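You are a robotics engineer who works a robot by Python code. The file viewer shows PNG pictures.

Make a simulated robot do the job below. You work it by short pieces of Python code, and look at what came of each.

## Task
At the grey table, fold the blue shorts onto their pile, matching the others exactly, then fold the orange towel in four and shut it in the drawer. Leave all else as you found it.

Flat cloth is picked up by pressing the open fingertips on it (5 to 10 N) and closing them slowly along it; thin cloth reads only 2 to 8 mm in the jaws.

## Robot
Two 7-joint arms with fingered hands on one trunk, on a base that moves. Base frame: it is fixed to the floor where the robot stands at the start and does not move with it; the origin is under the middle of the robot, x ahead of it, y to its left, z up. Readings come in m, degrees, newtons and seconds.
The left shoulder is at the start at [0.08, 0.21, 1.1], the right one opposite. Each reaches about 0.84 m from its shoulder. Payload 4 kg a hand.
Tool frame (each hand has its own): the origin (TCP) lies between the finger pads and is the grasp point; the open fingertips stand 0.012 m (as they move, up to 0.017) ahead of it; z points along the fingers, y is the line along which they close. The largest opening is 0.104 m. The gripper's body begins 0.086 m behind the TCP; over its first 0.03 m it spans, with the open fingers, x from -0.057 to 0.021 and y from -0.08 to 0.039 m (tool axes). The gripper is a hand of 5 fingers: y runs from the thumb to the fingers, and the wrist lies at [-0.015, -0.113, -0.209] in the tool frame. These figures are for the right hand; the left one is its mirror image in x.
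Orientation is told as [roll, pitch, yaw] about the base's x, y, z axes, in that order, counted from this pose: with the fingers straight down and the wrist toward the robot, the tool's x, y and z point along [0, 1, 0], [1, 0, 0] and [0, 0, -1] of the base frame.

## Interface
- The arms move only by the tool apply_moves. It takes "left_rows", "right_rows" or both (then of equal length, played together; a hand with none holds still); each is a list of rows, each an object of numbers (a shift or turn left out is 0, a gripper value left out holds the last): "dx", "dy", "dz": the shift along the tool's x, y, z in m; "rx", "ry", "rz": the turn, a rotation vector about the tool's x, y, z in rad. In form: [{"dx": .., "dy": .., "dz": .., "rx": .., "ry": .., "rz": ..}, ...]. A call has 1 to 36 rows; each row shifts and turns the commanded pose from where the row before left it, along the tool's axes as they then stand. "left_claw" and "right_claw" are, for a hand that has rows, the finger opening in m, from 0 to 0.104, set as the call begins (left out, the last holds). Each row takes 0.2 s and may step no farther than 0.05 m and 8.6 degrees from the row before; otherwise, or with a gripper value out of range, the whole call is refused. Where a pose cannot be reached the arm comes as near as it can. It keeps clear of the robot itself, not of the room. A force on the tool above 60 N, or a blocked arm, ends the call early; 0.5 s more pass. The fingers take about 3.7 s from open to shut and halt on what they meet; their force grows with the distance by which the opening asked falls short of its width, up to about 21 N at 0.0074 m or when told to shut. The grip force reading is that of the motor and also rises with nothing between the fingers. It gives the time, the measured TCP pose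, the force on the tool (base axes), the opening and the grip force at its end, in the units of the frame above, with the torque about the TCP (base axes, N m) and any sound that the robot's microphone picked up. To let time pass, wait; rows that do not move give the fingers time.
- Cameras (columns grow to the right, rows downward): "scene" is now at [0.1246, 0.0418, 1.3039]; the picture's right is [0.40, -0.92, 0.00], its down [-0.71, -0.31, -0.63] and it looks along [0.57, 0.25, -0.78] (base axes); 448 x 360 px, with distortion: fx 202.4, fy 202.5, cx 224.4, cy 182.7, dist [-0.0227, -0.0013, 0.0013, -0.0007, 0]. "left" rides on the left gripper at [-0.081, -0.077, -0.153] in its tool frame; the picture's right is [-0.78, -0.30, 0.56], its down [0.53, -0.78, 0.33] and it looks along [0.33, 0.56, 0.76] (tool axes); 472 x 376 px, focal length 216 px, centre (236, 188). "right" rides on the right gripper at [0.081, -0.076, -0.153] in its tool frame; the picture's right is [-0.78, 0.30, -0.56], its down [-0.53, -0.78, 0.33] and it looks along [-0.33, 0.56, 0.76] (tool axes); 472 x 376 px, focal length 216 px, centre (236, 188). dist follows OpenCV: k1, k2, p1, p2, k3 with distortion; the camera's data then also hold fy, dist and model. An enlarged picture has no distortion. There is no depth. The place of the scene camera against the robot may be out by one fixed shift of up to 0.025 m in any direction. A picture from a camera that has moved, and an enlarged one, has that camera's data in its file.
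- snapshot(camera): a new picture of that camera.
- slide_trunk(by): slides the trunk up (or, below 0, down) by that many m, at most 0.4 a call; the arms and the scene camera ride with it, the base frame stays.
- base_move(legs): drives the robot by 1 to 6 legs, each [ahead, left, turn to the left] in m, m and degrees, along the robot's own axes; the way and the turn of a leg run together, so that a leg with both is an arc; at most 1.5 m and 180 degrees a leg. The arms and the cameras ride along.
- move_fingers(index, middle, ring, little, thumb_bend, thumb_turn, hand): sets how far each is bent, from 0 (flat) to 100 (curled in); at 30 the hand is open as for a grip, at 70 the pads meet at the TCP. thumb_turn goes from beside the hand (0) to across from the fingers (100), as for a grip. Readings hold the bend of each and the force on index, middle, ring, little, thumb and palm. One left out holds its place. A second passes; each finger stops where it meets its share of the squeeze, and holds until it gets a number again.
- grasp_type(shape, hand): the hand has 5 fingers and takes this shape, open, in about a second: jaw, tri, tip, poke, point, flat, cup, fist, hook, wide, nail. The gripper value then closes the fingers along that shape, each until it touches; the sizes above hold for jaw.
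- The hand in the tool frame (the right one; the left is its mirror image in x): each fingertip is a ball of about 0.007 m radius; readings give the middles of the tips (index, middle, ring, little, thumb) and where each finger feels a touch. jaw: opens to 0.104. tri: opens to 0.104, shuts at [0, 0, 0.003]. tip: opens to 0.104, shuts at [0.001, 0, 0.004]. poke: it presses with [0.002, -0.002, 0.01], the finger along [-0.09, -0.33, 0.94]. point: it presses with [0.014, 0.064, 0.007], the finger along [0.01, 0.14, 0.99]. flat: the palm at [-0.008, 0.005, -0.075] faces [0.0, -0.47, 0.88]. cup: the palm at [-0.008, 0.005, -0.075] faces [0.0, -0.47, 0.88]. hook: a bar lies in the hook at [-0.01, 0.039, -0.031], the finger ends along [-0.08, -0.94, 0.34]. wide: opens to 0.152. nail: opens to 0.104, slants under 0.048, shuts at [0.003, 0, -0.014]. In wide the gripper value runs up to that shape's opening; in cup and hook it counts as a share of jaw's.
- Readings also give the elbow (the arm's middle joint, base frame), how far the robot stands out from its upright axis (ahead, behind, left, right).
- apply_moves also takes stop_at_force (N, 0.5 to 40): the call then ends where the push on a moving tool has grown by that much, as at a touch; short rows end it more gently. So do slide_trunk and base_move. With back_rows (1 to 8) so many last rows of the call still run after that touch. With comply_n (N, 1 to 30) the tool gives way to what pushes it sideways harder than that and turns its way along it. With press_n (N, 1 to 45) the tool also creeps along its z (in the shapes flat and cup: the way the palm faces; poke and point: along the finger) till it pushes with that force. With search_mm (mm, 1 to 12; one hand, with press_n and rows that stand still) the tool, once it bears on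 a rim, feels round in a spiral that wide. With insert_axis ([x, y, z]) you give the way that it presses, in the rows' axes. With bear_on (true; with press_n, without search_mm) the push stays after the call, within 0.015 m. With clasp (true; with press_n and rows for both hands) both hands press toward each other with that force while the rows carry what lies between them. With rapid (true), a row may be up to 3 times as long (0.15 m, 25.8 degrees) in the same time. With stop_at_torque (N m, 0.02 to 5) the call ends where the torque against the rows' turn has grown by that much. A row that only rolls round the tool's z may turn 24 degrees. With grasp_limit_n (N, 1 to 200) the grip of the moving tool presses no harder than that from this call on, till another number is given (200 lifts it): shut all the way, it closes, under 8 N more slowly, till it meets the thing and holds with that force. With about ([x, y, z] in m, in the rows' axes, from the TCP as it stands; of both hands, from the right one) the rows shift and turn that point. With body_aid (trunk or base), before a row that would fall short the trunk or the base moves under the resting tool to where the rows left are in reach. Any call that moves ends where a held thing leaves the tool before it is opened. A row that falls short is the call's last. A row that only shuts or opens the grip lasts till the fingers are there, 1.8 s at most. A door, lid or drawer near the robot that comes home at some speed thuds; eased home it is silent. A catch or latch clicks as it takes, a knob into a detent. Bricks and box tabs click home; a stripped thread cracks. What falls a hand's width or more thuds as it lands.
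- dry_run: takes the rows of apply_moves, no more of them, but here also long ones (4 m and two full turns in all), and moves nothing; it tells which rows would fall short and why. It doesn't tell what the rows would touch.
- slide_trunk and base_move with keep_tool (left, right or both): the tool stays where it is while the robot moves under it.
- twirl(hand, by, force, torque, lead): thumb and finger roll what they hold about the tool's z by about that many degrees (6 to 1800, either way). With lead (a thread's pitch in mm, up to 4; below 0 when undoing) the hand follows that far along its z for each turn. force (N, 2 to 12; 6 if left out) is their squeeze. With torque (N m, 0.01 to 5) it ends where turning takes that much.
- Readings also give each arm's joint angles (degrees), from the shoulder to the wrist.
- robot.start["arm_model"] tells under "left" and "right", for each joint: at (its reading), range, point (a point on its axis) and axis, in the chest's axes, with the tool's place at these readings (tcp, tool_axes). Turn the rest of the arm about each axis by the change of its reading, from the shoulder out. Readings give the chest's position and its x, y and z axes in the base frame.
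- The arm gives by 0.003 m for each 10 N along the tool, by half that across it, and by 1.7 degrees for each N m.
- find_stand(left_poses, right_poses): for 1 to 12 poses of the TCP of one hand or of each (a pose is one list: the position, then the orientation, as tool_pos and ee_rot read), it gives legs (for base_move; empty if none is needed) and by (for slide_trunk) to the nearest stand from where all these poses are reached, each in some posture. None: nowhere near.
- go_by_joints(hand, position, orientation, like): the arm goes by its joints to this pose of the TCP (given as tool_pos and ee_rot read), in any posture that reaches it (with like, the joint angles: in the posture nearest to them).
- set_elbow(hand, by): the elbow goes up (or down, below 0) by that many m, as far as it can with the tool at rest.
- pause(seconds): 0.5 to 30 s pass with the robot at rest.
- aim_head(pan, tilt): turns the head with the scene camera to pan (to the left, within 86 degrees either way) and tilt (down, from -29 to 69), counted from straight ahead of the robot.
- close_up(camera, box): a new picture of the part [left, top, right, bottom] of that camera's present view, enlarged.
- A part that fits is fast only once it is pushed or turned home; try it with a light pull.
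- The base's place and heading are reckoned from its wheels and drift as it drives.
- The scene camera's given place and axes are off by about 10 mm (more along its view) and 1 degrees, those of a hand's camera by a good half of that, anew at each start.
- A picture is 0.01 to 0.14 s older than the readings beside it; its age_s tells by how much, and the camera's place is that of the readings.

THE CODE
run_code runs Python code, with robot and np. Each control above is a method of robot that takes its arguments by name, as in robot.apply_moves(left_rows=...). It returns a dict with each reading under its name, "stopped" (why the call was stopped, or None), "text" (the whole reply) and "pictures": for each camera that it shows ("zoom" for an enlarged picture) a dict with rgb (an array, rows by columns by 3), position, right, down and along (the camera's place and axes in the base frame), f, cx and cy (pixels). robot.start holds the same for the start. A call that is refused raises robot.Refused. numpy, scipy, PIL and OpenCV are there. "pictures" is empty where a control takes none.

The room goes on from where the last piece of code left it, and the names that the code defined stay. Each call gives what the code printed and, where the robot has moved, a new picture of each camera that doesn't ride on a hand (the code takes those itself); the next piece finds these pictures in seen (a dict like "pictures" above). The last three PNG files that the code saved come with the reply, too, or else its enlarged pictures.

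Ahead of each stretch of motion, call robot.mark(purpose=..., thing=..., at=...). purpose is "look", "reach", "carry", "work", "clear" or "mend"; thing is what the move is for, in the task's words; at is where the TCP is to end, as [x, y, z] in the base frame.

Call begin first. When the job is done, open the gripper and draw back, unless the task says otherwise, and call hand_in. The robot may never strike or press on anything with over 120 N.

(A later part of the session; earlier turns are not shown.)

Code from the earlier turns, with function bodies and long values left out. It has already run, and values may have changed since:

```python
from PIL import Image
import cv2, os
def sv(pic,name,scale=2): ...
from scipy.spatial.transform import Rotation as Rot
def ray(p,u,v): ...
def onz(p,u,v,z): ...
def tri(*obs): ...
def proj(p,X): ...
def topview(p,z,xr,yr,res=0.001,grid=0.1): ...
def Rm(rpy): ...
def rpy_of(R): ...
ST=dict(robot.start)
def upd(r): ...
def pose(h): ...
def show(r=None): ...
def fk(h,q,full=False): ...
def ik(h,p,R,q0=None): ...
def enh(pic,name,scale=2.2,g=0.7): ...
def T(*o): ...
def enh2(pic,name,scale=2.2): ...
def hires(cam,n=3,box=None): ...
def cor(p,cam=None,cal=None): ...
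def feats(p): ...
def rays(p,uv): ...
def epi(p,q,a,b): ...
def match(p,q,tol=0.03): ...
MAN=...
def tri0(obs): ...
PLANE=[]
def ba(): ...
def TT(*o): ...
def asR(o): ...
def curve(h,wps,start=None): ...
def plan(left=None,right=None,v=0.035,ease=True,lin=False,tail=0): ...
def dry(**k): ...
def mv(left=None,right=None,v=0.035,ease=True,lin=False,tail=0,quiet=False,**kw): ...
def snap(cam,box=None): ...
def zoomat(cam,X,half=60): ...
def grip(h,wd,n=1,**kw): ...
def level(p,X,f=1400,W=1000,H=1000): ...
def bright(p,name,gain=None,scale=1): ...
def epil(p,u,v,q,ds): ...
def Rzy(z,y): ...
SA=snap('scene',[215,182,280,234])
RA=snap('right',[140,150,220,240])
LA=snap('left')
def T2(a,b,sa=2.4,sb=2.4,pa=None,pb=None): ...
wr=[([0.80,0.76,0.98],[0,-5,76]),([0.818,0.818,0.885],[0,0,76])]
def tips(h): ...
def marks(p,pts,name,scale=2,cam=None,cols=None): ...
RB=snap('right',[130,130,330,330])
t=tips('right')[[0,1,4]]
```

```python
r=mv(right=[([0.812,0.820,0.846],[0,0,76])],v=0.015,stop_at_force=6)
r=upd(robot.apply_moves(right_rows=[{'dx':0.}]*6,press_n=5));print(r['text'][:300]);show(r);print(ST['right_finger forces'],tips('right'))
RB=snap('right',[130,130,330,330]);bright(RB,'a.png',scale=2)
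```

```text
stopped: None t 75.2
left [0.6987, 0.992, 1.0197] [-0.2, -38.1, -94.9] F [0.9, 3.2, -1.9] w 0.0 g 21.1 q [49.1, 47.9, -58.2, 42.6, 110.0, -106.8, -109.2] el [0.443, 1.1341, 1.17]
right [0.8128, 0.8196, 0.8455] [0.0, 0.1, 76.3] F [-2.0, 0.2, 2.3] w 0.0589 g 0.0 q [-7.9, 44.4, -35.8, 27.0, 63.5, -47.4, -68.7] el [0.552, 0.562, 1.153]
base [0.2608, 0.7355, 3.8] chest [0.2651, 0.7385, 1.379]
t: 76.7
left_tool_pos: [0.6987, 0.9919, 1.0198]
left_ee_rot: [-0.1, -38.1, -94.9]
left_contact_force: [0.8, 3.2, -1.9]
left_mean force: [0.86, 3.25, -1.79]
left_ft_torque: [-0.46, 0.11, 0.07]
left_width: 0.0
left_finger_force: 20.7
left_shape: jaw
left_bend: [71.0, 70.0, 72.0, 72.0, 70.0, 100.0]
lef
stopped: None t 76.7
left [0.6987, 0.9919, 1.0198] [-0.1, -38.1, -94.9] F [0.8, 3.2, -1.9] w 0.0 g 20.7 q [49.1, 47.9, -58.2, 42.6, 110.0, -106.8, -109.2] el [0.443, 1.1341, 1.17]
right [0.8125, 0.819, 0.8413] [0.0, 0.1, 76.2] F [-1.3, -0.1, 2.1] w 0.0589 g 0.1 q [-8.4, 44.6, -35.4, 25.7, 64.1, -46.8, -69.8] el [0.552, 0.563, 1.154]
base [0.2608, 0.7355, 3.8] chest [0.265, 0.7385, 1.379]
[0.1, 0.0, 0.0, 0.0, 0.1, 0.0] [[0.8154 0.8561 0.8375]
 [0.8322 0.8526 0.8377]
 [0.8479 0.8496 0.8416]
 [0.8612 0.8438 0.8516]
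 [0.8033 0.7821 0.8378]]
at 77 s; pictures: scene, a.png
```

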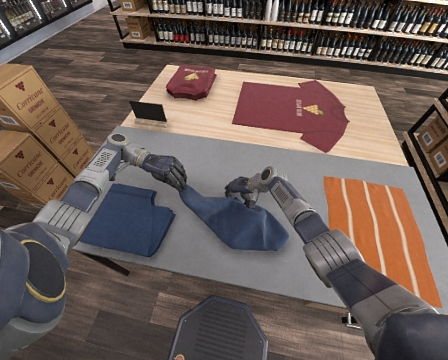

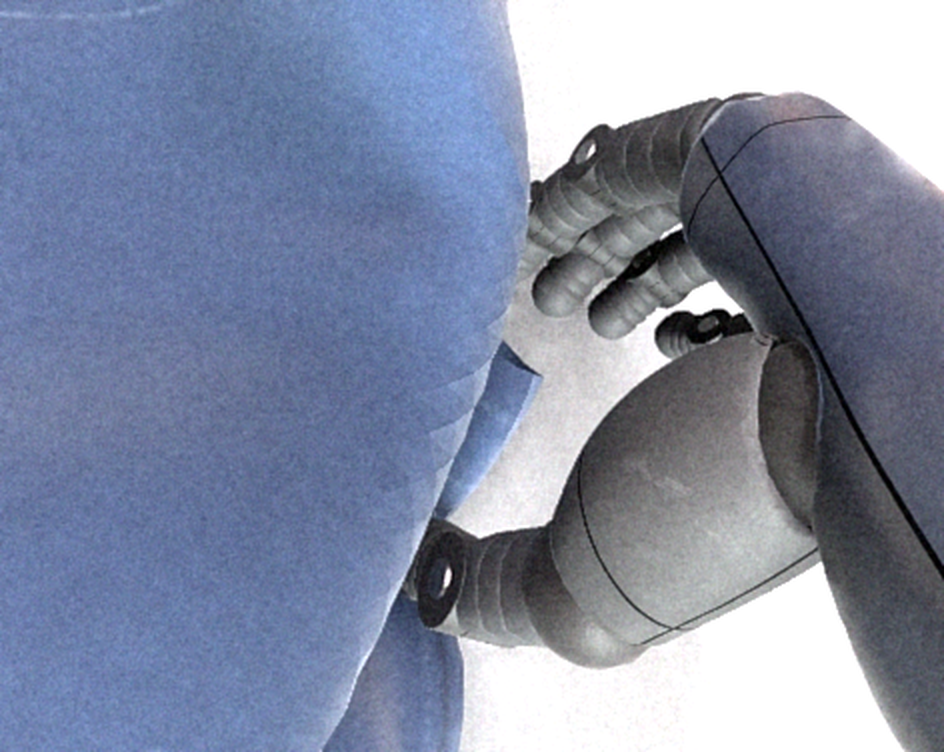

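```python
r=upd(robot.apply_moves(right_rows=[{'dx':0.}]*8,press_n=6));show(r);print(ST['right_finger forces'],tips('right'),r['text'][-400:])
```

```text
stopped: None t 78.4
left [0.6984, 0.9919, 1.0199] [-0.1, -38.1, -94.9] F [0.9, 3.3, -1.8] w 0.0 g 20.9 q [49.1, 47.9, -58.2, 42.6, 110.0, -106.8, -109.2] el [0.443, 1.1341, 1.17]
right [0.8128, 0.8199, 0.8341] [0.0, 0.1, 76.3] F [0.5, -0.9, 5.6] w 0.0592 g 0.0 q [-9.8, 45.4, -34.3, 22.3, 65.6, -45.6, -72.3] el [0.554, 0.569, 1.157]
base [0.2608, 0.7355, 3.8] chest [0.2647, 0.7385, 1.3791]
[0.0, 0.0, 0.1, 0.1, 0.1, 0.1] [[0.8157 0.857  0.8303]
 [0.8324 0.8535 0.8305]
 [0.8482 0.8506 0.8344]
 [0.8615 0.8448 0.8444]
 [0.8037 0.783  0.8306]]  -45.6, -72.3]
right_elbow: [0.554, 0.569, 1.157]
right joints allow a turn about the tool's z of: [110.0, -10.0]
trunk travel left (down, up): [-0.754, 0.086]
robot x, y, heading: [0.2608, 0.7355, 3.8]
stands out: [0.62, 0.27, 0.49, 0.28]
chest position: [0.2647, 0.7385, 1.3791]
chest axes: [[0.9977, 0.0674, -0.0027], [-0.0674, 0.9977, -0.0011], [0.0026, 0.0012, 1.0]]
head pan, tilt: [12.0, 55.1]
at 78 s; pictures: scene
```

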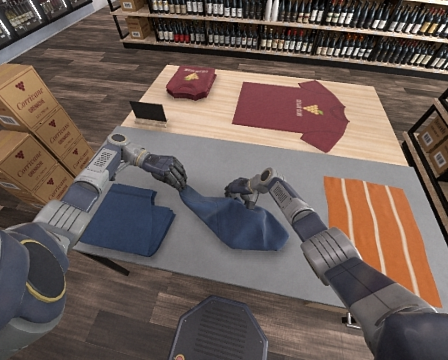

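```python
r=grip('right',0.0,6,press_n=6);show(r);print(ST['right_finger forces'],ST['right_bend'],tips('right'))
RB=snap('right',[130,130,330,330]);bright(RB,'a.png',scale=2)
```

```text
stopped: None t 82.2
left [0.6986, 0.9918, 1.0199] [-0.1, -38.1, -94.9] F [0.6, 3.2, -1.7] w 0.0 g 20.8 q [49.0, 48.0, -58.2, 42.4, 110.0, -106.8, -109.3] el [0.444, 1.134, 1.171]
right [0.8135, 0.8197, 0.8357] [0.0, 0.1, 76.3] F [1.0, -1.4, 6.1] w 0.0 g 20.9 q [-9.7, 45.5, -34.3, 22.4, 65.5, -45.8, -72.2] el [0.555, 0.569, 1.157]
base [0.2608, 0.7354, 3.8] chest [0.2643, 0.7382, 1.379]
[0.0, 0.0, 0.0, 0.0, 0.1, 0.1] [71.0, 71.0, 72.0, 72.0, 66.0, 100.0] [[0.8082 0.8219 0.8323]
 [0.8223 0.8182 0.8312]
 [0.8393 0.8123 0.8357]
 [0.8545 0.8115 0.8467]
 [0.8094 0.8061 0.8325]]
at 82 s; pictures: scene, a.png
```

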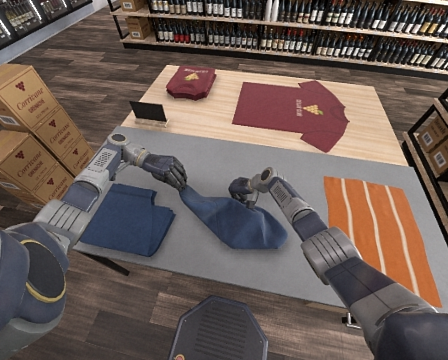

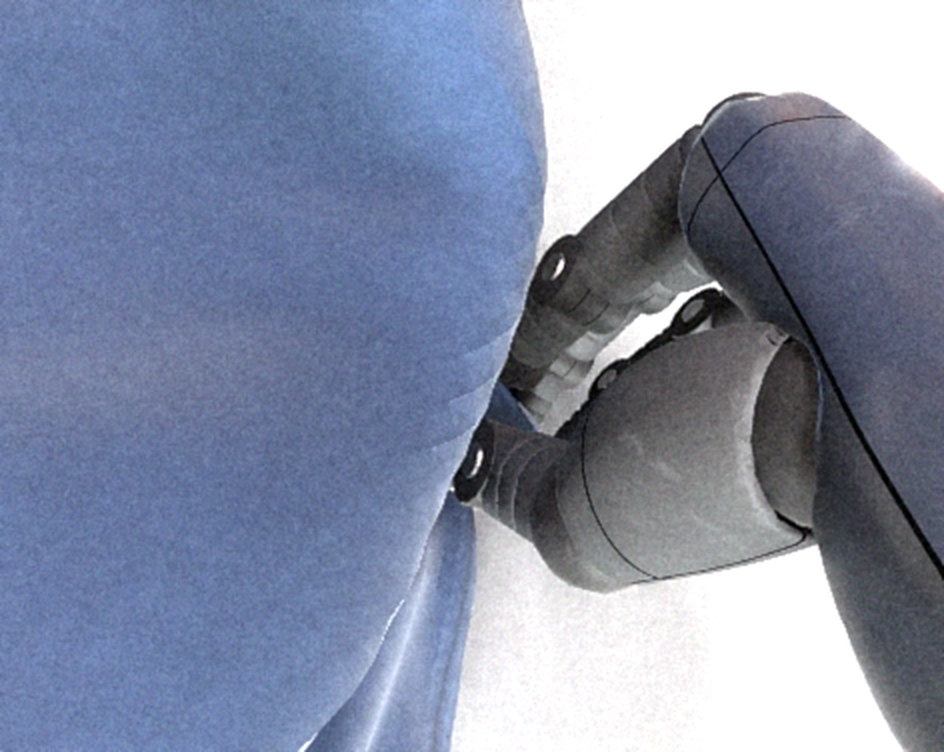

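```python
wl=[([0.71,0.99,1.07],[0,-40,-90]),([0.72,0.94,1.38],[0,-52,-70])]
wr=[([0.81,0.77,0.95],[0,-8,62]),([0.742,0.615,1.38],[0,-45,20])]
r=dry(left=wl,right=wr,v=0.03)
robot.mark(purpose='work',thing='blue shorts',at=wr[-1][0])
mv(left=wl,right=wr,v=0.03,tail=3)
HS10=hires('scene',2,[150,10,370,270]);bright(HS10,'a.png',scale=1.3)
A=snap('right');bright(A,'b.png',scale=2);A=snap('left');bright(A,'c.png',scale=2)
```

```text
22 every row is in reach
left fingertips at the last pose, as now bent (base frame): [[0.713, 0.934, 1.378], [0.728, 0.935, 1.379], [0.744, 0.948, 1.379], [0.755, 0.962, 1.388], [0.72, 0.942, 1.372]]
right fingertips at the last pose, as now bent (base frame): [[0.74, 0.618, 1.375], [0.746, 0.605, 1.374], [0.748, 0.586, 1.376], [0.746, 0.57, 1.386], [0.732, 0.609, 1.365]]
stopped: None t 87.3
left [0.7187, 0.9386, 1.3799] [0.5, -52.4, -70.5] F [-0.1, 3.7, -2.4] w 0.0 g 20.7 q [58.1, 58.9, -41.5, 92.0, 125.3, -75.8, -47.4] el [0.432, 1.178, 1.212]
right [0.74, 0.6121, 1.377] [0.3, -45.0, 19.7] F [0.5, 1.9, -2.0] w 0.0 g 21.2 q [25.0, 44.2, -16.7, 136.6, 29.8, -91.8, 10.1] el [0.535, 0.457, 1.151]
base [0.2608, 0.7355, 3.8] chest [0.2646, 0.7376, 1.3795]
at 89 s; pictures: scene, a.png, b.png, c.png
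```

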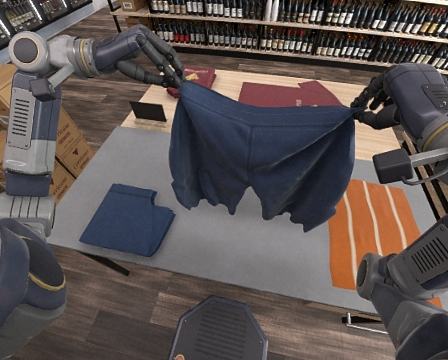

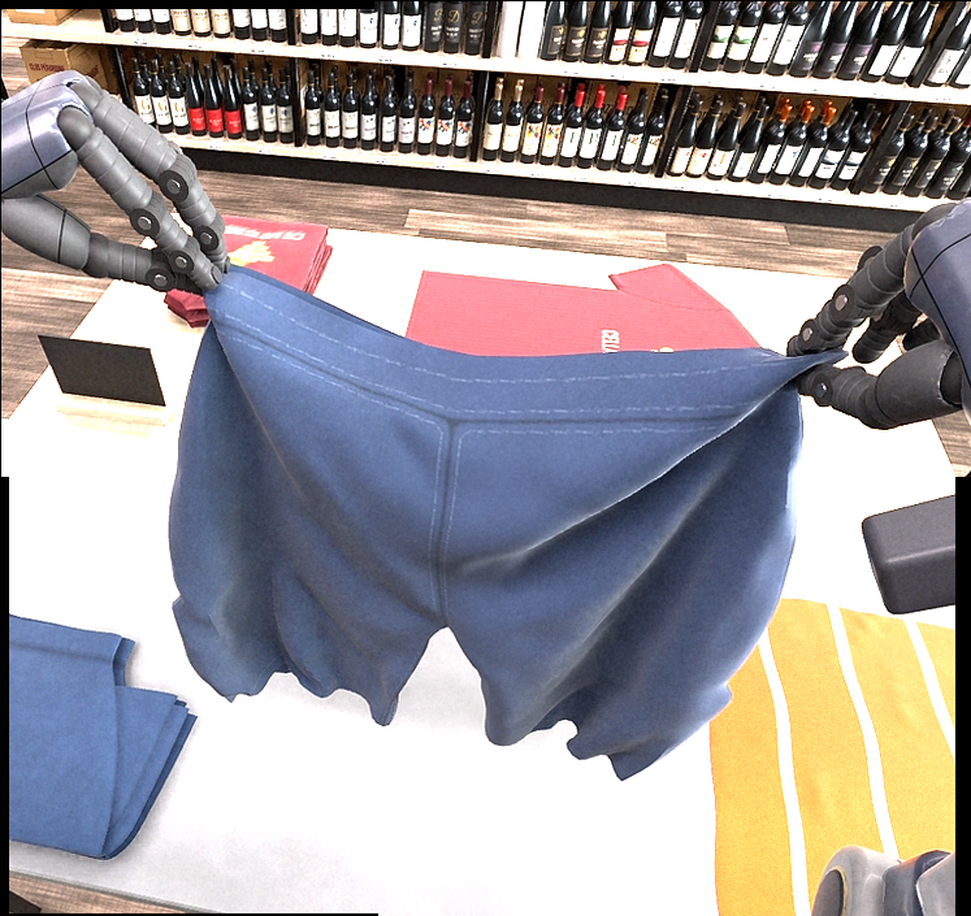

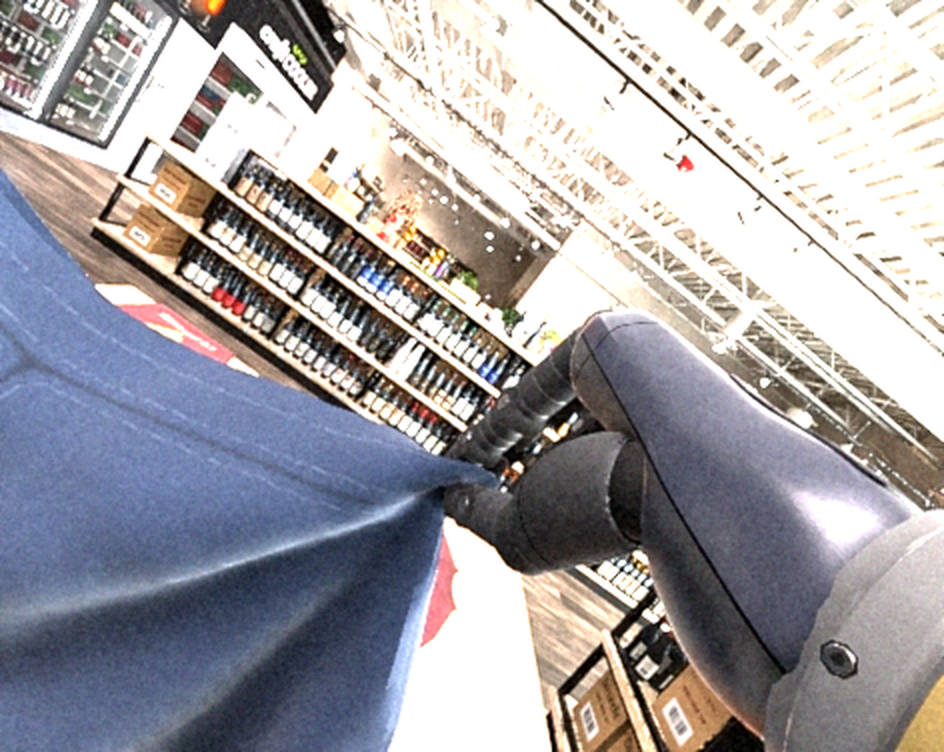

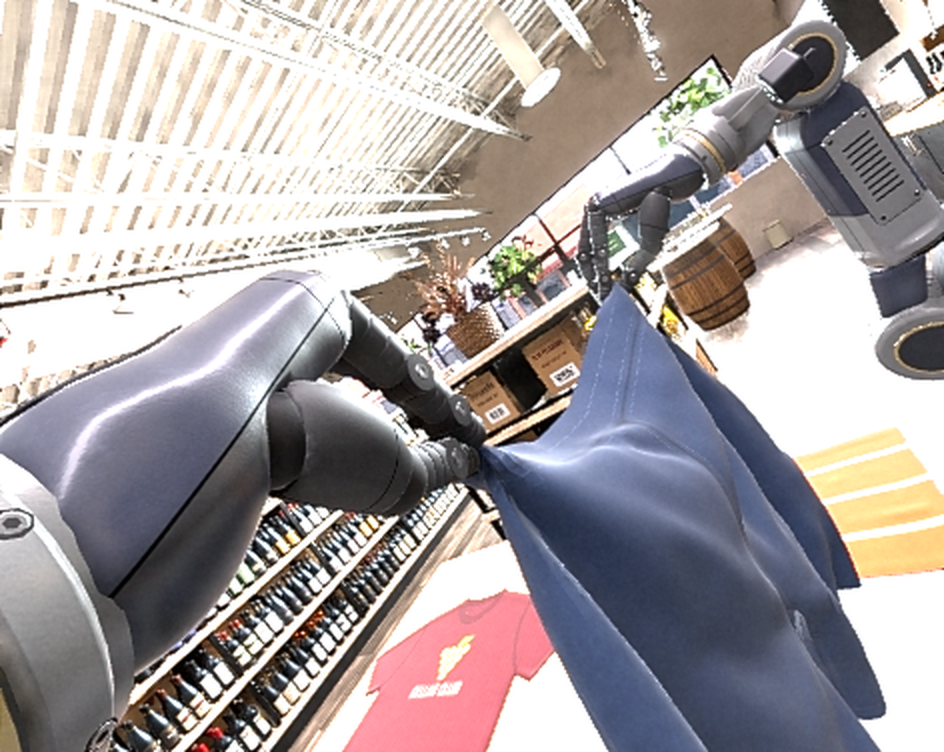

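```python
ZT=0.820
PLANE[:]=[(MAN[6],0.823,0.0007),(MAN[7],0.823,0.0007)]
ba()
for i in (0,1,3,4,6,7,13,14,15,16,18): print(i,TT(*MAN[i]))
HS11=hires('scene',3)
Image.fromarray(topview(cor(HS11),ZT,(0.35,1.25),(-0.1,1.6),0.00125)).save('top.png')
```

```text
scene [ 0.94 -0.56 -0.59] [18.2  9.6 -1.5]
left [-0.34 -0.03  0.27] [ 6.4  1.7 -0.2]
right [0.51 0.81 0.3 ] [-3.2 -6.2 -1.5]
median res 0.22423087321348076
0 (array([1.3179, 0.9823, 0.8179]), [0.0003, 0.0019, 0.0004, 0.0013])
1 (array([1.7824, 1.0261, 0.8291]), [0.0035, 0.0012, 0.0026])
3 (array([1.3032, 0.5931, 0.821 ]), [0.0008, 0.0008, 0.0006])
4 (array([1.5609, 0.3109, 0.8104]), [0.0011, 0.001, 0.002])
6 (array([0.5929, 0.4286, 0.8235]), [0.0008, 0.0006, 0.0005])
7 (array([0.6229, 0.0807, 0.823 ]), [0.0003, 0.0003])
13 (array([0.6963, 1.0708, 0.8505]), [0.001, 0.0007, 0.0003])
14 (array([0.6832, 1.051 , 0.8535]), [0.0025, 0.002, 0.0007])
15 (array([0.6862, 1.0446, 0.8306]), [0.0013, 0.0013, 0.0])
16 (array([0.6249, 0.813 , 0.8291]), [0.0028, 0.0004, 0.0016, 0.0014])
18 (array([0.6834, 0.8385, 0.9385]), [0.0007, 0.0008, 0.0003])
at 92 s; pictures: top.png
```

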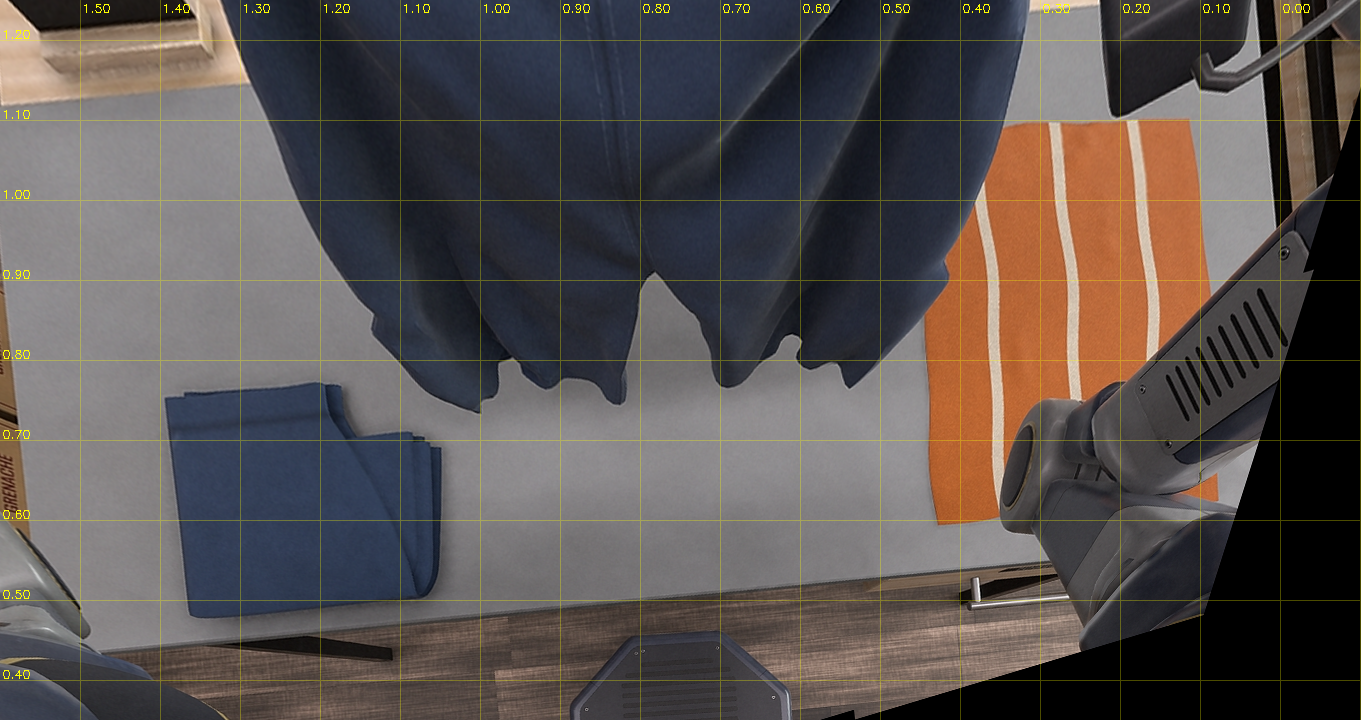

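```python
TA=5.2;O=np.array([0.506,0.75]);Uv=np.array([np.cos(np.radians(TA)),np.sin(np.radians(TA))]);Vv=np.array([-Uv[1],Uv[0]])
def W(u,v,z): return np.r_[O+u*Uv+v*Vv,z]
def UV(p): p=np.array(p);d=p[:2]-O;return np.r_[d@Uv,d@Vv,p[2:]].round(4)
def reach(h,p,rpy,base,dz,q0=None):
    Rb=Rot.from_euler('z',base[2],degrees=True).as_matrix();c=np.array([base[0],base[1],1.1+dz])+Rb@[0.004,0,0]
    q,e,a=ik(h,Rb.T@(np.array(p)-c),Rb.T@asR(rpy),q0 if q0 is not None else ST[h+'_joint angles'])
    pts=fk(h,q,True)[2];return q.round(0),round(e,3),round(a,1),(Rb@pts[3]+c).round(2)
print(UV(ST['robot x, y, heading'][:2]+[0]),UV(pose('left')[0]),UV(pose('right')[0]))
b=list(W(-0.22,-0.02,0)[:2])+[5.2]
print(reach('left',W(0.465,0.15,0.845),[0,-25,-45],b,0.14),reach('right',W(0.465,-0.19,0.845),[0,-15,50],b,0.14))
robot.mark(purpose='work',thing='blue shorts',at=list(W(-0.03,0.15,1.24)))
r=upd(robot.base_move(legs=[[-0.245,-0.025,1.4]]));show(r)
r=upd(robot.slide_trunk(by=-0.14));show(r)
print(UV(ST['robot x, y, heading'][:2]+[0]),UV(pose('left')[0]),UV(pose('right')[0]))
```

```text
[-0.2455  0.0078  0.    ] [0.2289 0.1685 1.3799] [ 0.2205 -0.1585  1.377 ]
(array([ 28.,  53., -54.,  32., 108., -49., -86.]), np.float64(0.0), np.float64(0.0), array([0.54, 1.07, 1.05])) (array([ 16.,  47., -16.,  40.,  58., -57., -67.]), np.float64(0.0), np.float64(0.0), array([0.59, 0.46, 1.02]))
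stopped: None t 94.8
left [0.4763, 0.9049, 1.3803] [0.5, -51.9, -69.5] F [0.2, 2.3, -1.8] w 0.0 g 21.0 q [58.1, 59.3, -41.6, 91.7, 125.2, -76.0, -47.3] el [0.187, 1.139, 1.214]
right [0.5035, 0.578, 1.3777] [0.3, -45.1, 20.8] F [0.8, 2.8, 0.8] w 0.0 g 20.9 q [25.0, 44.2, -16.7, 136.6, 29.8, -91.7, 10.1] el [0.303, 0.419, 1.151]
base [0.0233, 0.6944, 5.2] chest [0.0254, 0.6943, 1.3796]
stopped: None t 97.1
left [0.477, 0.9053, 1.2409] [0.5, -51.9, -69.4] F [1.1, 2.9, -1.6] w 0.0 g 21.5 q [58.1, 59.6, -41.4, 91.7, 125.4, -76.0, -47.1] el [0.187, 1.14, 1.074]
right [0.5041, 0.5781, 1.2379] [0.2, -45.1, 20.9] F [-2.3, 1.7, -1.0] w 0.0 g 21.1 q [24.9, 44.7, -16.5, 136.6, 30.0, -92.2, 10.3] el [0.305, 0.419, 1.012]
base [0.0235, 0.6944, 5.2] chest [0.0267, 0.6945, 1.2386]
[-0.4856 -0.0116  0.    ] [-0.0148  0.1573  1.2409] [-0.0175 -0.171   1.2379]
at 97 s; pictures: scene
```

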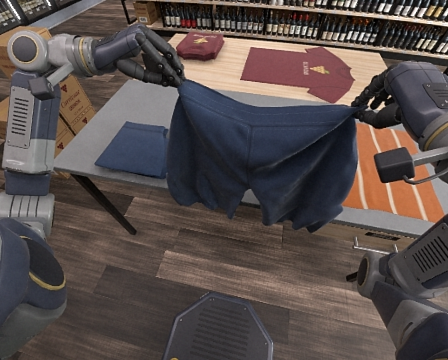

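```python
wl=[(W(0.0,0.152,1.12),[0,-42,-58]),(W(0.08,0.15,0.98),[0,-32,-50]),(W(0.20,0.15,0.90),[0,-25,-45])]
wr=[(W(0.0,-0.188,1.12),[0,-35,30]),(W(0.08,-0.191,0.98),[0,-25,42]),(W(0.20,-0.191,0.90),[0,-15,50])]
r=dry(left=wl,right=wr,v=0.025)
robot.mark(purpose='work',thing='blue shorts',at=list(wl[-1][0]))
mv(left=wl,right=wr,v=0.025,tail=1)
A=snap('scene',[130,90,370,260]);bright(A,'a.png',scale=2.2)
```

```text
20 every row is in reach
left fingertips at the last pose, as now bent (base frame): [[0.687, 0.911, 0.896], [0.701, 0.918, 0.895], [0.71, 0.936, 0.898], [0.718, 0.95, 0.91], [0.689, 0.923, 0.893]]
right fingertips at the last pose, as now bent (base frame): [[0.719, 0.583, 0.895], [0.731, 0.575, 0.895], [0.742, 0.56, 0.899], [0.752, 0.55, 0.911], [0.716, 0.568, 0.893]]
stopped: None t 104.9
left [0.6917, 0.916, 0.8987] [-0.2, -24.9, -45.0] F [-1.0, 1.4, 0.2] w 0.0 g 21.1 q [31.9, 54.0, -54.3, 44.6, 98.6, -50.3, -71.7] el [0.264, 1.064, 1.054]
right [0.7219, 0.5786, 0.8987] [0.0, -15.2, 50.0] F [-0.6, 2.7, -0.9] w 0.0 g 21.4 q [19.1, 48.9, -20.4, 48.0, 57.7, -62.2, -58.3] el [0.327, 0.432, 1.028]
base [0.0235, 0.6944, 5.2] chest [0.0277, 0.6941, 1.2392]
at 105 s; pictures: scene, a.png
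```

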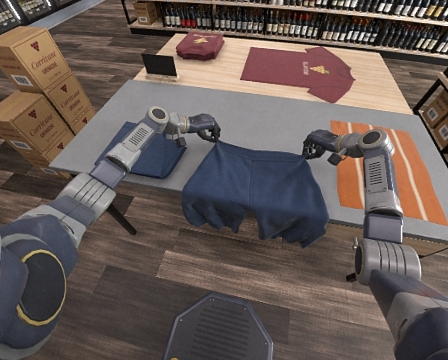

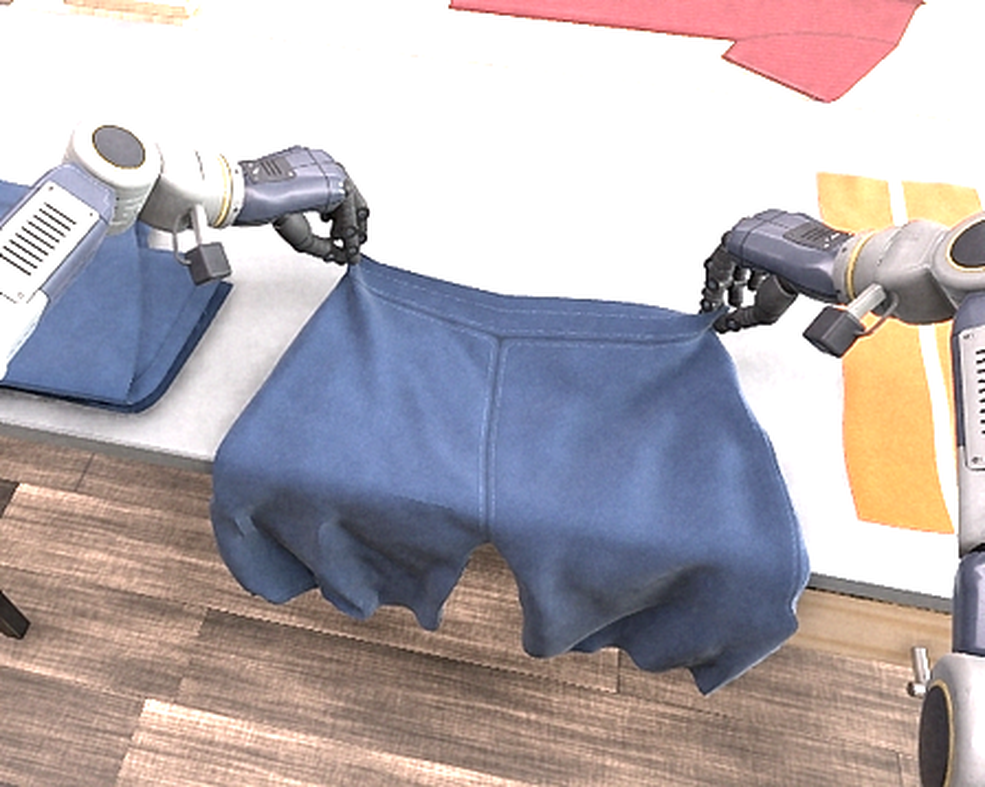

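```python
robot.mark(purpose='work',thing='blue shorts',at=list(W(0.455,0.15,0.90)))
r=upd(robot.base_move(legs=[[0.255,0,0]]));show(r)
print(UV(ST['robot x, y, heading'][:2]+[0]),UV(pose('left')[0]),UV(pose('right')[0]))
def tview(p,name,ur=(-0.08,0.62),vr=(-0.45,0.65),z=None,res=0.001,grid=0.05,pts=None,gain=None):
    z=ZT+0.004 if z is None else z;p=cor(p)
    us=np.arange(ur[1],ur[0],-res);vs=np.arange(vr[1],vr[0],-res);V_,U_=np.meshgrid(vs,us)
    X=np.c_[O+np.outer(U_.ravel(),Uv)+np.outer(V_.ravel(),Vv),np.full(U_.size,z)]
    uv=proj(p,X).astype(np.float32)
    im=cv2.remap(np.ascontiguousarray(p['rgb']),uv[:,0].reshape(U_.shape),uv[:,1].reshape(U_.shape),cv2.INTER_CUBIC)
    raw=im.copy();im=np.ascontiguousarray(np.clip(im*(gain or 1.5),0,255).astype(np.uint8));ov=im.copy()
    for u in np.arange(np.ceil(ur[0]/grid)*grid,ur[1],grid):
        r=int(round((ur[1]-u)/res));cv2.line(ov,(0,r),(im.shape[1],r),(0,255,0),1)
        for q in(im,ov):cv2.putText(q,f'{u:.2f}',(2,r-2),0,0.4,(255,0,0),1)
    for v in np.arange(np.ceil(vr[0]/grid)*grid,vr[1],grid):
        c=int(round((vr[1]-v)/res));cv2.line(ov,(c,0),(c,im.shape[0]),(0,255,0),1)
        for q in(im,ov):cv2.putText(q,f'{v:.2f}',(c+2,12),0,0.4,(255,0,0),1)
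    im=cv2.addWeighted(im,0.8,ov,0.2,0)
    for q in (pts if pts is not None else []): cv2.circle(im,(int((vr[1]-q[1])/res),int((ur[1]-q[0])/res)),4,(255,0,0),1)
    Image.fromarray(im).save(name);return raw
H=hires('scene',2,[60,120,400,320]);tview(H,'top.png');bright(H,'a.png',scale=1.2)
```

```text
stopped: None t 107.9
left [0.9481, 0.939, 0.8992] [-0.2, -24.9, -45.0] F [0.6, 2.8, -1.6] w 0.0 g 21.1 q [32.0, 54.1, -54.2, 44.6, 98.6, -50.3, -71.7] el [0.52, 1.087, 1.054]
right [0.9782, 0.6009, 0.899] [0.0, -15.3, 50.0] F [-0.7, 1.9, 0.8] w 0.0 g 20.8 q [19.2, 48.9, -20.4, 48.1, 57.8, -62.3, -58.3] el [0.583, 0.455, 1.028]
base [0.2777, 0.7162, 5.1] chest [0.2841, 0.7165, 1.2392]
[-0.2304 -0.013   0.    ] [0.4574 0.1482 0.8992] [ 0.4567 -0.1913  0.899 ]
at 108 s; pictures: scene, top.png, a.png
```

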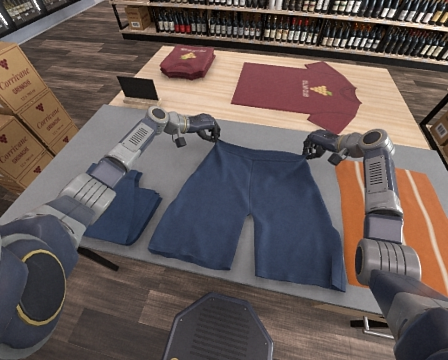

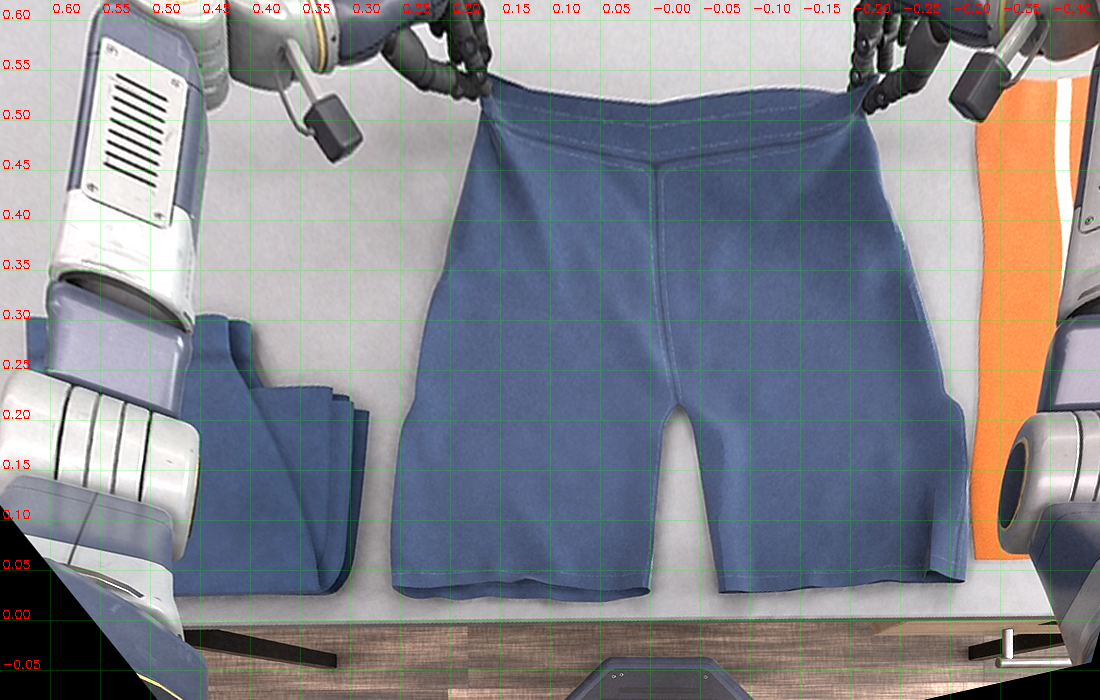

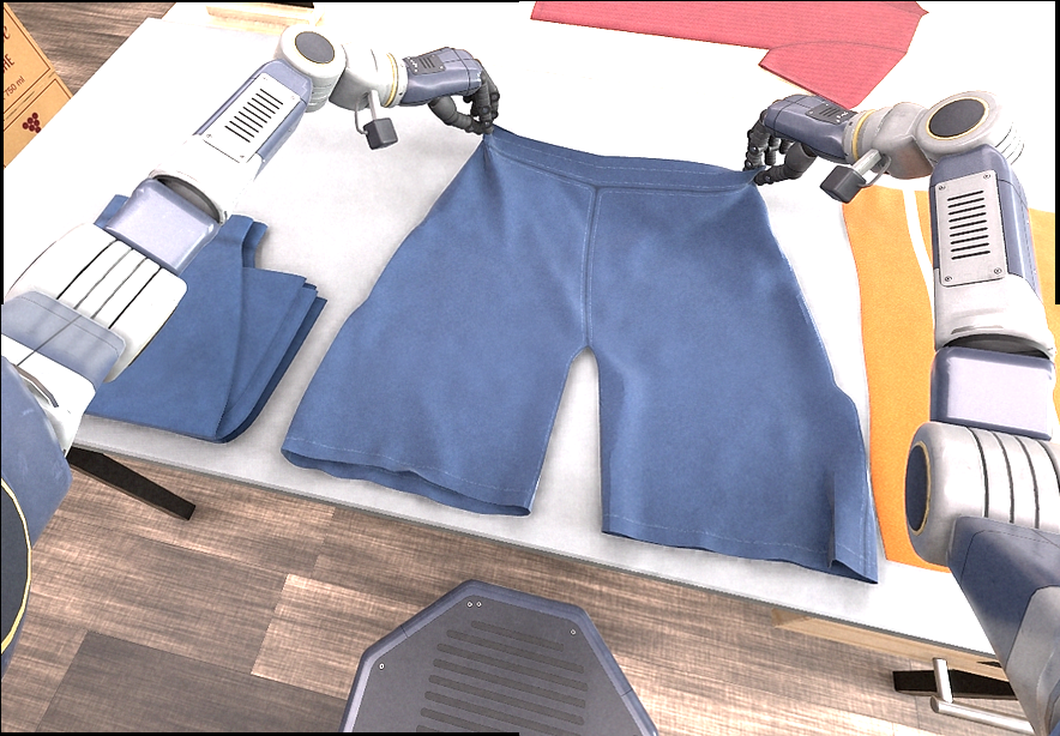

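```python
wl=[(W(0.468,0.15,0.842),[0,-20,-50])]
wr=[(W(0.468,-0.193,0.840),[0,-10,52])]
r=dry(left=wl,right=wr,v=0.02)
robot.mark(purpose='work',thing='blue shorts',at=list(wr[-1][0]))
mv(left=wl,right=wr,v=0.02)
robot.mark(purpose='clear',thing='blue shorts',at=list(W(0.47,-0.2,0.9)))
r=grip('right',0.045,1);show(r)
A=snap('right');bright(A,'b.png',scale=2);A=snap('left');bright(A,'c.png',scale=2)
H=hires('scene',2,[120,110,380,310]);tview(H,'top.png',vr=(-0.4,0.35))
```

```text
6 every row is in reach
left fingertips at the last pose, as now bent (base frame): [[0.953, 0.937, 0.839], [0.968, 0.941, 0.838], [0.978, 0.96, 0.841], [0.988, 0.972, 0.854], [0.956, 0.948, 0.837]]
right fingertips at the last pose, as now bent (base frame): [[0.987, 0.605, 0.836], [0.998, 0.596, 0.835], [1.01, 0.583, 0.84], [1.022, 0.574, 0.852], [0.982, 0.589, 0.835]]
stopped: None t 110.2
left [0.9587, 0.9423, 0.8418] [0.1, -20.1, -50.0] F [0.0, 1.3, -0.8] w 0.0 g 20.4 q [20.0, 59.3, -48.4, 19.5, 103.7, -55.7, -89.1] el [0.563, 1.052, 1.075]
right [0.99, 0.6003, 0.8407] [0.0, -10.3, 51.9] F [-1.2, 1.2, 4.8] w 0.0 g 20.9 q [14.6, 54.4, -19.7, 29.3, 59.5, -57.2, -68.1] el [0.606, 0.468, 1.049]
base [0.2777, 0.7162, 5.1] chest [0.2841, 0.7165, 1.2392]
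stopped: None t 111.4
left [0.9588, 0.9424, 0.8418] [0.1, -20.1, -50.0] F [-0.1, 2.1, -0.8] w 0.0 g 20.8 q [20.0, 59.2, -48.5, 19.6, 103.7, -55.7, -89.0] el [0.562, 1.052, 1.074]
right [0.99, 0.6001, 0.8398] [0.0, -10.3, 51.9] F [-0.8, 0.4, 3.0] w 0.0446 g 0.1 q [14.7, 54.3, -19.6, 29.3, 59.6, -57.2, -68.2] el [0.606, 0.468, 1.049]
base [0.2777, 0.7162, 5.1] chest [0.2844, 0.7164, 1.2392]
at 111 s; pictures: scene, b.png, c.png, top.png
```

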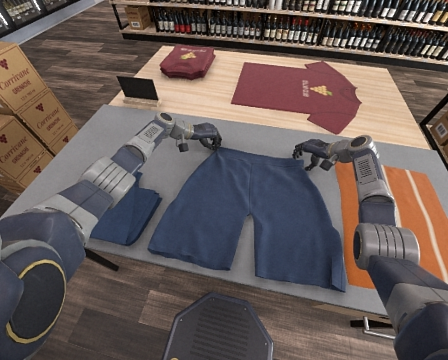

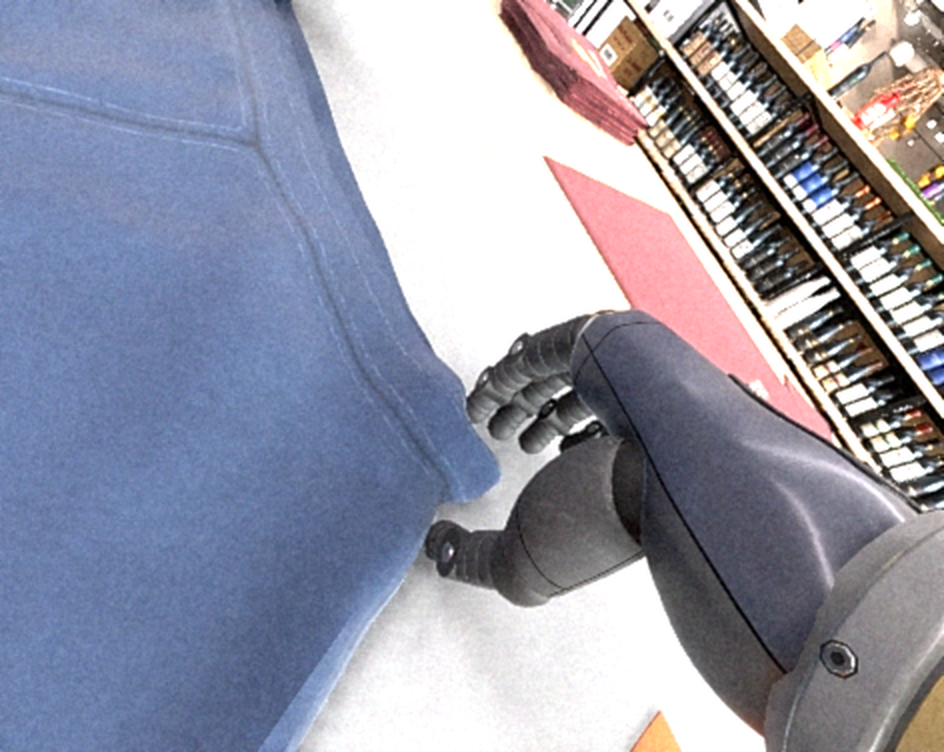

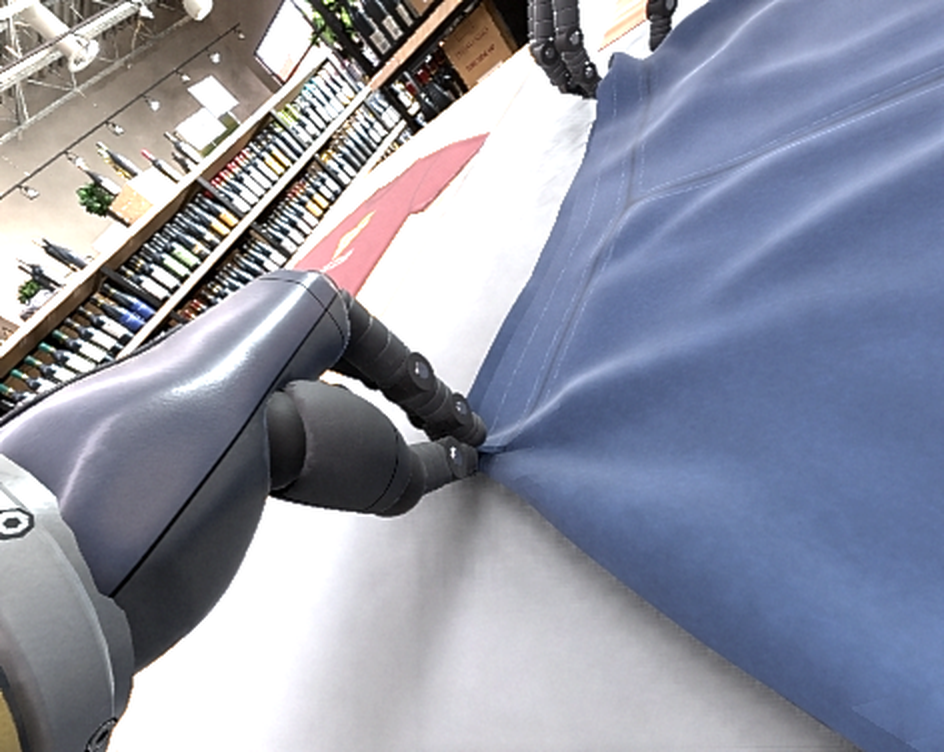

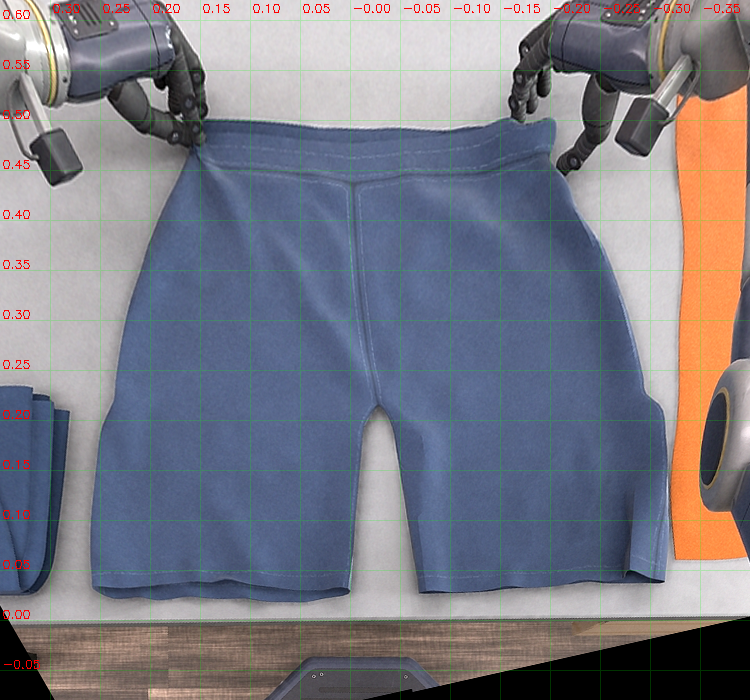

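```python
def TR(r,p,y): return [r,p,y+TA]
for hd in (0,-12,-22,-30):
    b=list(W(-0.23,-0.013,0)[:2])+[5.2+hd];print('hd',hd)
    ql=ST['left_joint angles'];qr=ST['right_joint angles']
    for p,o in [(W(0.468,0.15,0.842),TR(0,-20,-55)),(W(0.473,-0.015,0.99),TR(0,-20,-62)),(W(0.478,-0.18,0.85),TR(0,-12,-65))]:
        x=reach('left',p,o,b,0.14,ql);ql=x[0];print(' L',*x)
    for p,o in [(W(0.055,0.243,0.835),TR(0,0,85)),(W(0.06,-0.03,1.08),TR(0,-10,70)),(W(0.065,-0.30,0.85),TR(0,-20,65))]:
        x=reach('right',p,o,b,0.14,qr);qr=x[0];print(' R',*x)
```

```text
hd 0
 L [ 18.  60. -48.  16. 105. -56. -91.] 0.0 0.0 [0.57 1.05 1.08]
 L [ 10.  70. -56.  35.  97. -54. -59.] 0.0 0.0 [0.61 1.02 1.13]
 L [ -22.   69. -103.    5.  156.  -24.  -76.] 0.018 13.4 [0.62 0.87 1.14]
 R [-26.  37. -55.  74.  34. -60.  -7.] 0.0 0.0 [0.53 0.59 0.99]
 R [  18.   36.  -37.  137.   59. -109.    1.] 0.0 0.0 [0.54 0.47 0.99]
 R [ -48.  -21.   88.   97.   78. -104.  -92.] 0.0 0.0 [0.3  0.44 0.96]
hd -12
 L [ 43.  51. -51.  37.  96. -57. -82.] 0.0 0.0 [0.56 1.06 1.04]
 L [ 31.  62. -54.  54.  87. -56. -50.] 0.0 0.0 [0.62 1.04 1.09]
 L [ -7.  68. -72.   5. 120. -38. -71.] 0.003 2.7 [0.66 0.86 1.13]
 R [-39.  43. -54.  65.  41. -57. -13.] 0.0 0.0 [0.51 0.59 1.01]
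 R [   4.   39.  -36.  128.   58. -105.   -5.] 0.0 0.0 [0.51 0.45 1.  ]
 R [  73.    7.  -39.   93.   63. -112.  -93.] 0.0 0.0 [0.33 0.47 0.94]
hd -22
 L [ 56.  44. -37.  46.  81. -65. -80.] 0.0 0.0 [0.56 1.03 1.01]
 L [ 43.  53. -41.  64.  73. -65. -48.] 0.0 0.0 [0.62 1.   1.05]
 L [ 12.  58. -41.  27.  75. -44. -57.] 0.0 0.0 [0.66 0.88 1.07]
 R [-50.  47. -51.  56.  46. -55. -20.] 0.0 0.0 [0.48 0.59 1.03]
 R [  -6.   42.  -36.  120.   59. -101.   -9.] 0.0 0.0 [0.48 0.44 1.01]
 R [  33.   11.  -12.   88.   60. -109.  -92.] 0.0 0.0 [0.32 0.46 0.94]
hd -30
 L [ 69.  41. -36.  50.  78. -68. -81.] 0.0 0.0 [0.57 1.01 1.  ]
 L [ 55.  49. -40.  71.  72. -69. -48.] 0.0 0.0 [0.62 0.99 1.03]
 L [ 26.  51. -41.  41.  67. -48. -51.] 0.0 0.0 [0.66 0.89 1.04]
 R [-59.  49. -46.  50.  49. -55. -27.] 0.0 0.0 [0.45 0.6  1.03]
 R [ -16.   43.  -32.  113.   58. -101.  -14.] 0.0 0.0 [0.45 0.45 1.01]
 R [  21.   15.  -13.   83.   61. -105.  -90.] 0.0 0.0 [0.3  0.44 0.95]
at 111 s; pictures: none, as the robot has not moved
```

```python
wr=[(W(0.47,-0.20,0.90),TR(0,-10,48)),(W(0.22,0.02,0.97),TR(0,-5,72))]
dry(right=wr)
robot.mark(purpose='reach',thing='blue shorts',at=list(W(0.055,0.243,0.835)))
mv(right=wr,v=0.04,right_claw=0.055)
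r=upd(robot.base_move(legs=[[0,0,-20]],keep_tool='both'));show(r)
print(UV(ST['left_elbow']),UV(pose('left')[0]),UV(pose('right')[0]))
H=hires('scene',2,[40,110,330,340]);tview(H,'top.png',vr=(-0.4,0.4))
RC=snap('right');bright(RC,'b.png',scale=2)
```

```text
16 every row is in reach
right fingertips at the last pose, as now bent (base frame): [[0.724, 0.821, 0.969], [0.74, 0.817, 0.969], [0.757, 0.813, 0.973], [0.772, 0.811, 0.985], [0.716, 0.76, 0.965]]
stopped: None t 115.1
left [0.958, 0.9427, 0.8417] [0.0, -20.1, -50.0] F [0.9, 2.3, -1.0] w 0.0 g 21.1 q [20.1, 59.2, -48.5, 19.8, 103.6, -55.6, -88.9] el [0.562, 1.052, 1.074]
right [0.7225, 0.7906, 0.9698] [-0.1, -4.6, 77.4] F [-2.2, -0.3, 1.7] w 0.0549 g 0.1 q [7.5, 35.0, -35.7, 97.7, 46.4, -88.8, -28.3] el [0.536, 0.495, 0.984]
base [0.2777, 0.7162, 5.1] chest [0.2836, 0.717, 1.2388]
stopped: None t 118.5
left [0.9556, 0.9482, 0.8417] [-0.2, -20.1, -49.7] F [1.2, 0.5, -1.9] w 0.0 g 20.7 q [59.3, 48.1, -54.3, 46.3, 94.3, -58.7, -79.3] el [0.552, 1.062, 1.03]
right [0.7224, 0.7942, 0.9704] [-0.1, -4.8, 77.6] F [-1.4, 0.4, 0.6] w 0.0549 g 0.0 q [-14.2, 47.8, -38.4, 78.2, 53.6, -80.2, -32.3] el [0.516, 0.479, 1.026]
base [0.283, 0.7158, -14.5] chest [0.2835, 0.717, 1.239]
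[0.0741 0.3065 1.03  ] [0.4657 0.1566 0.8417] [0.2195 0.0244 0.9704]
at 118 s; pictures: scene, top.png, b.png
```

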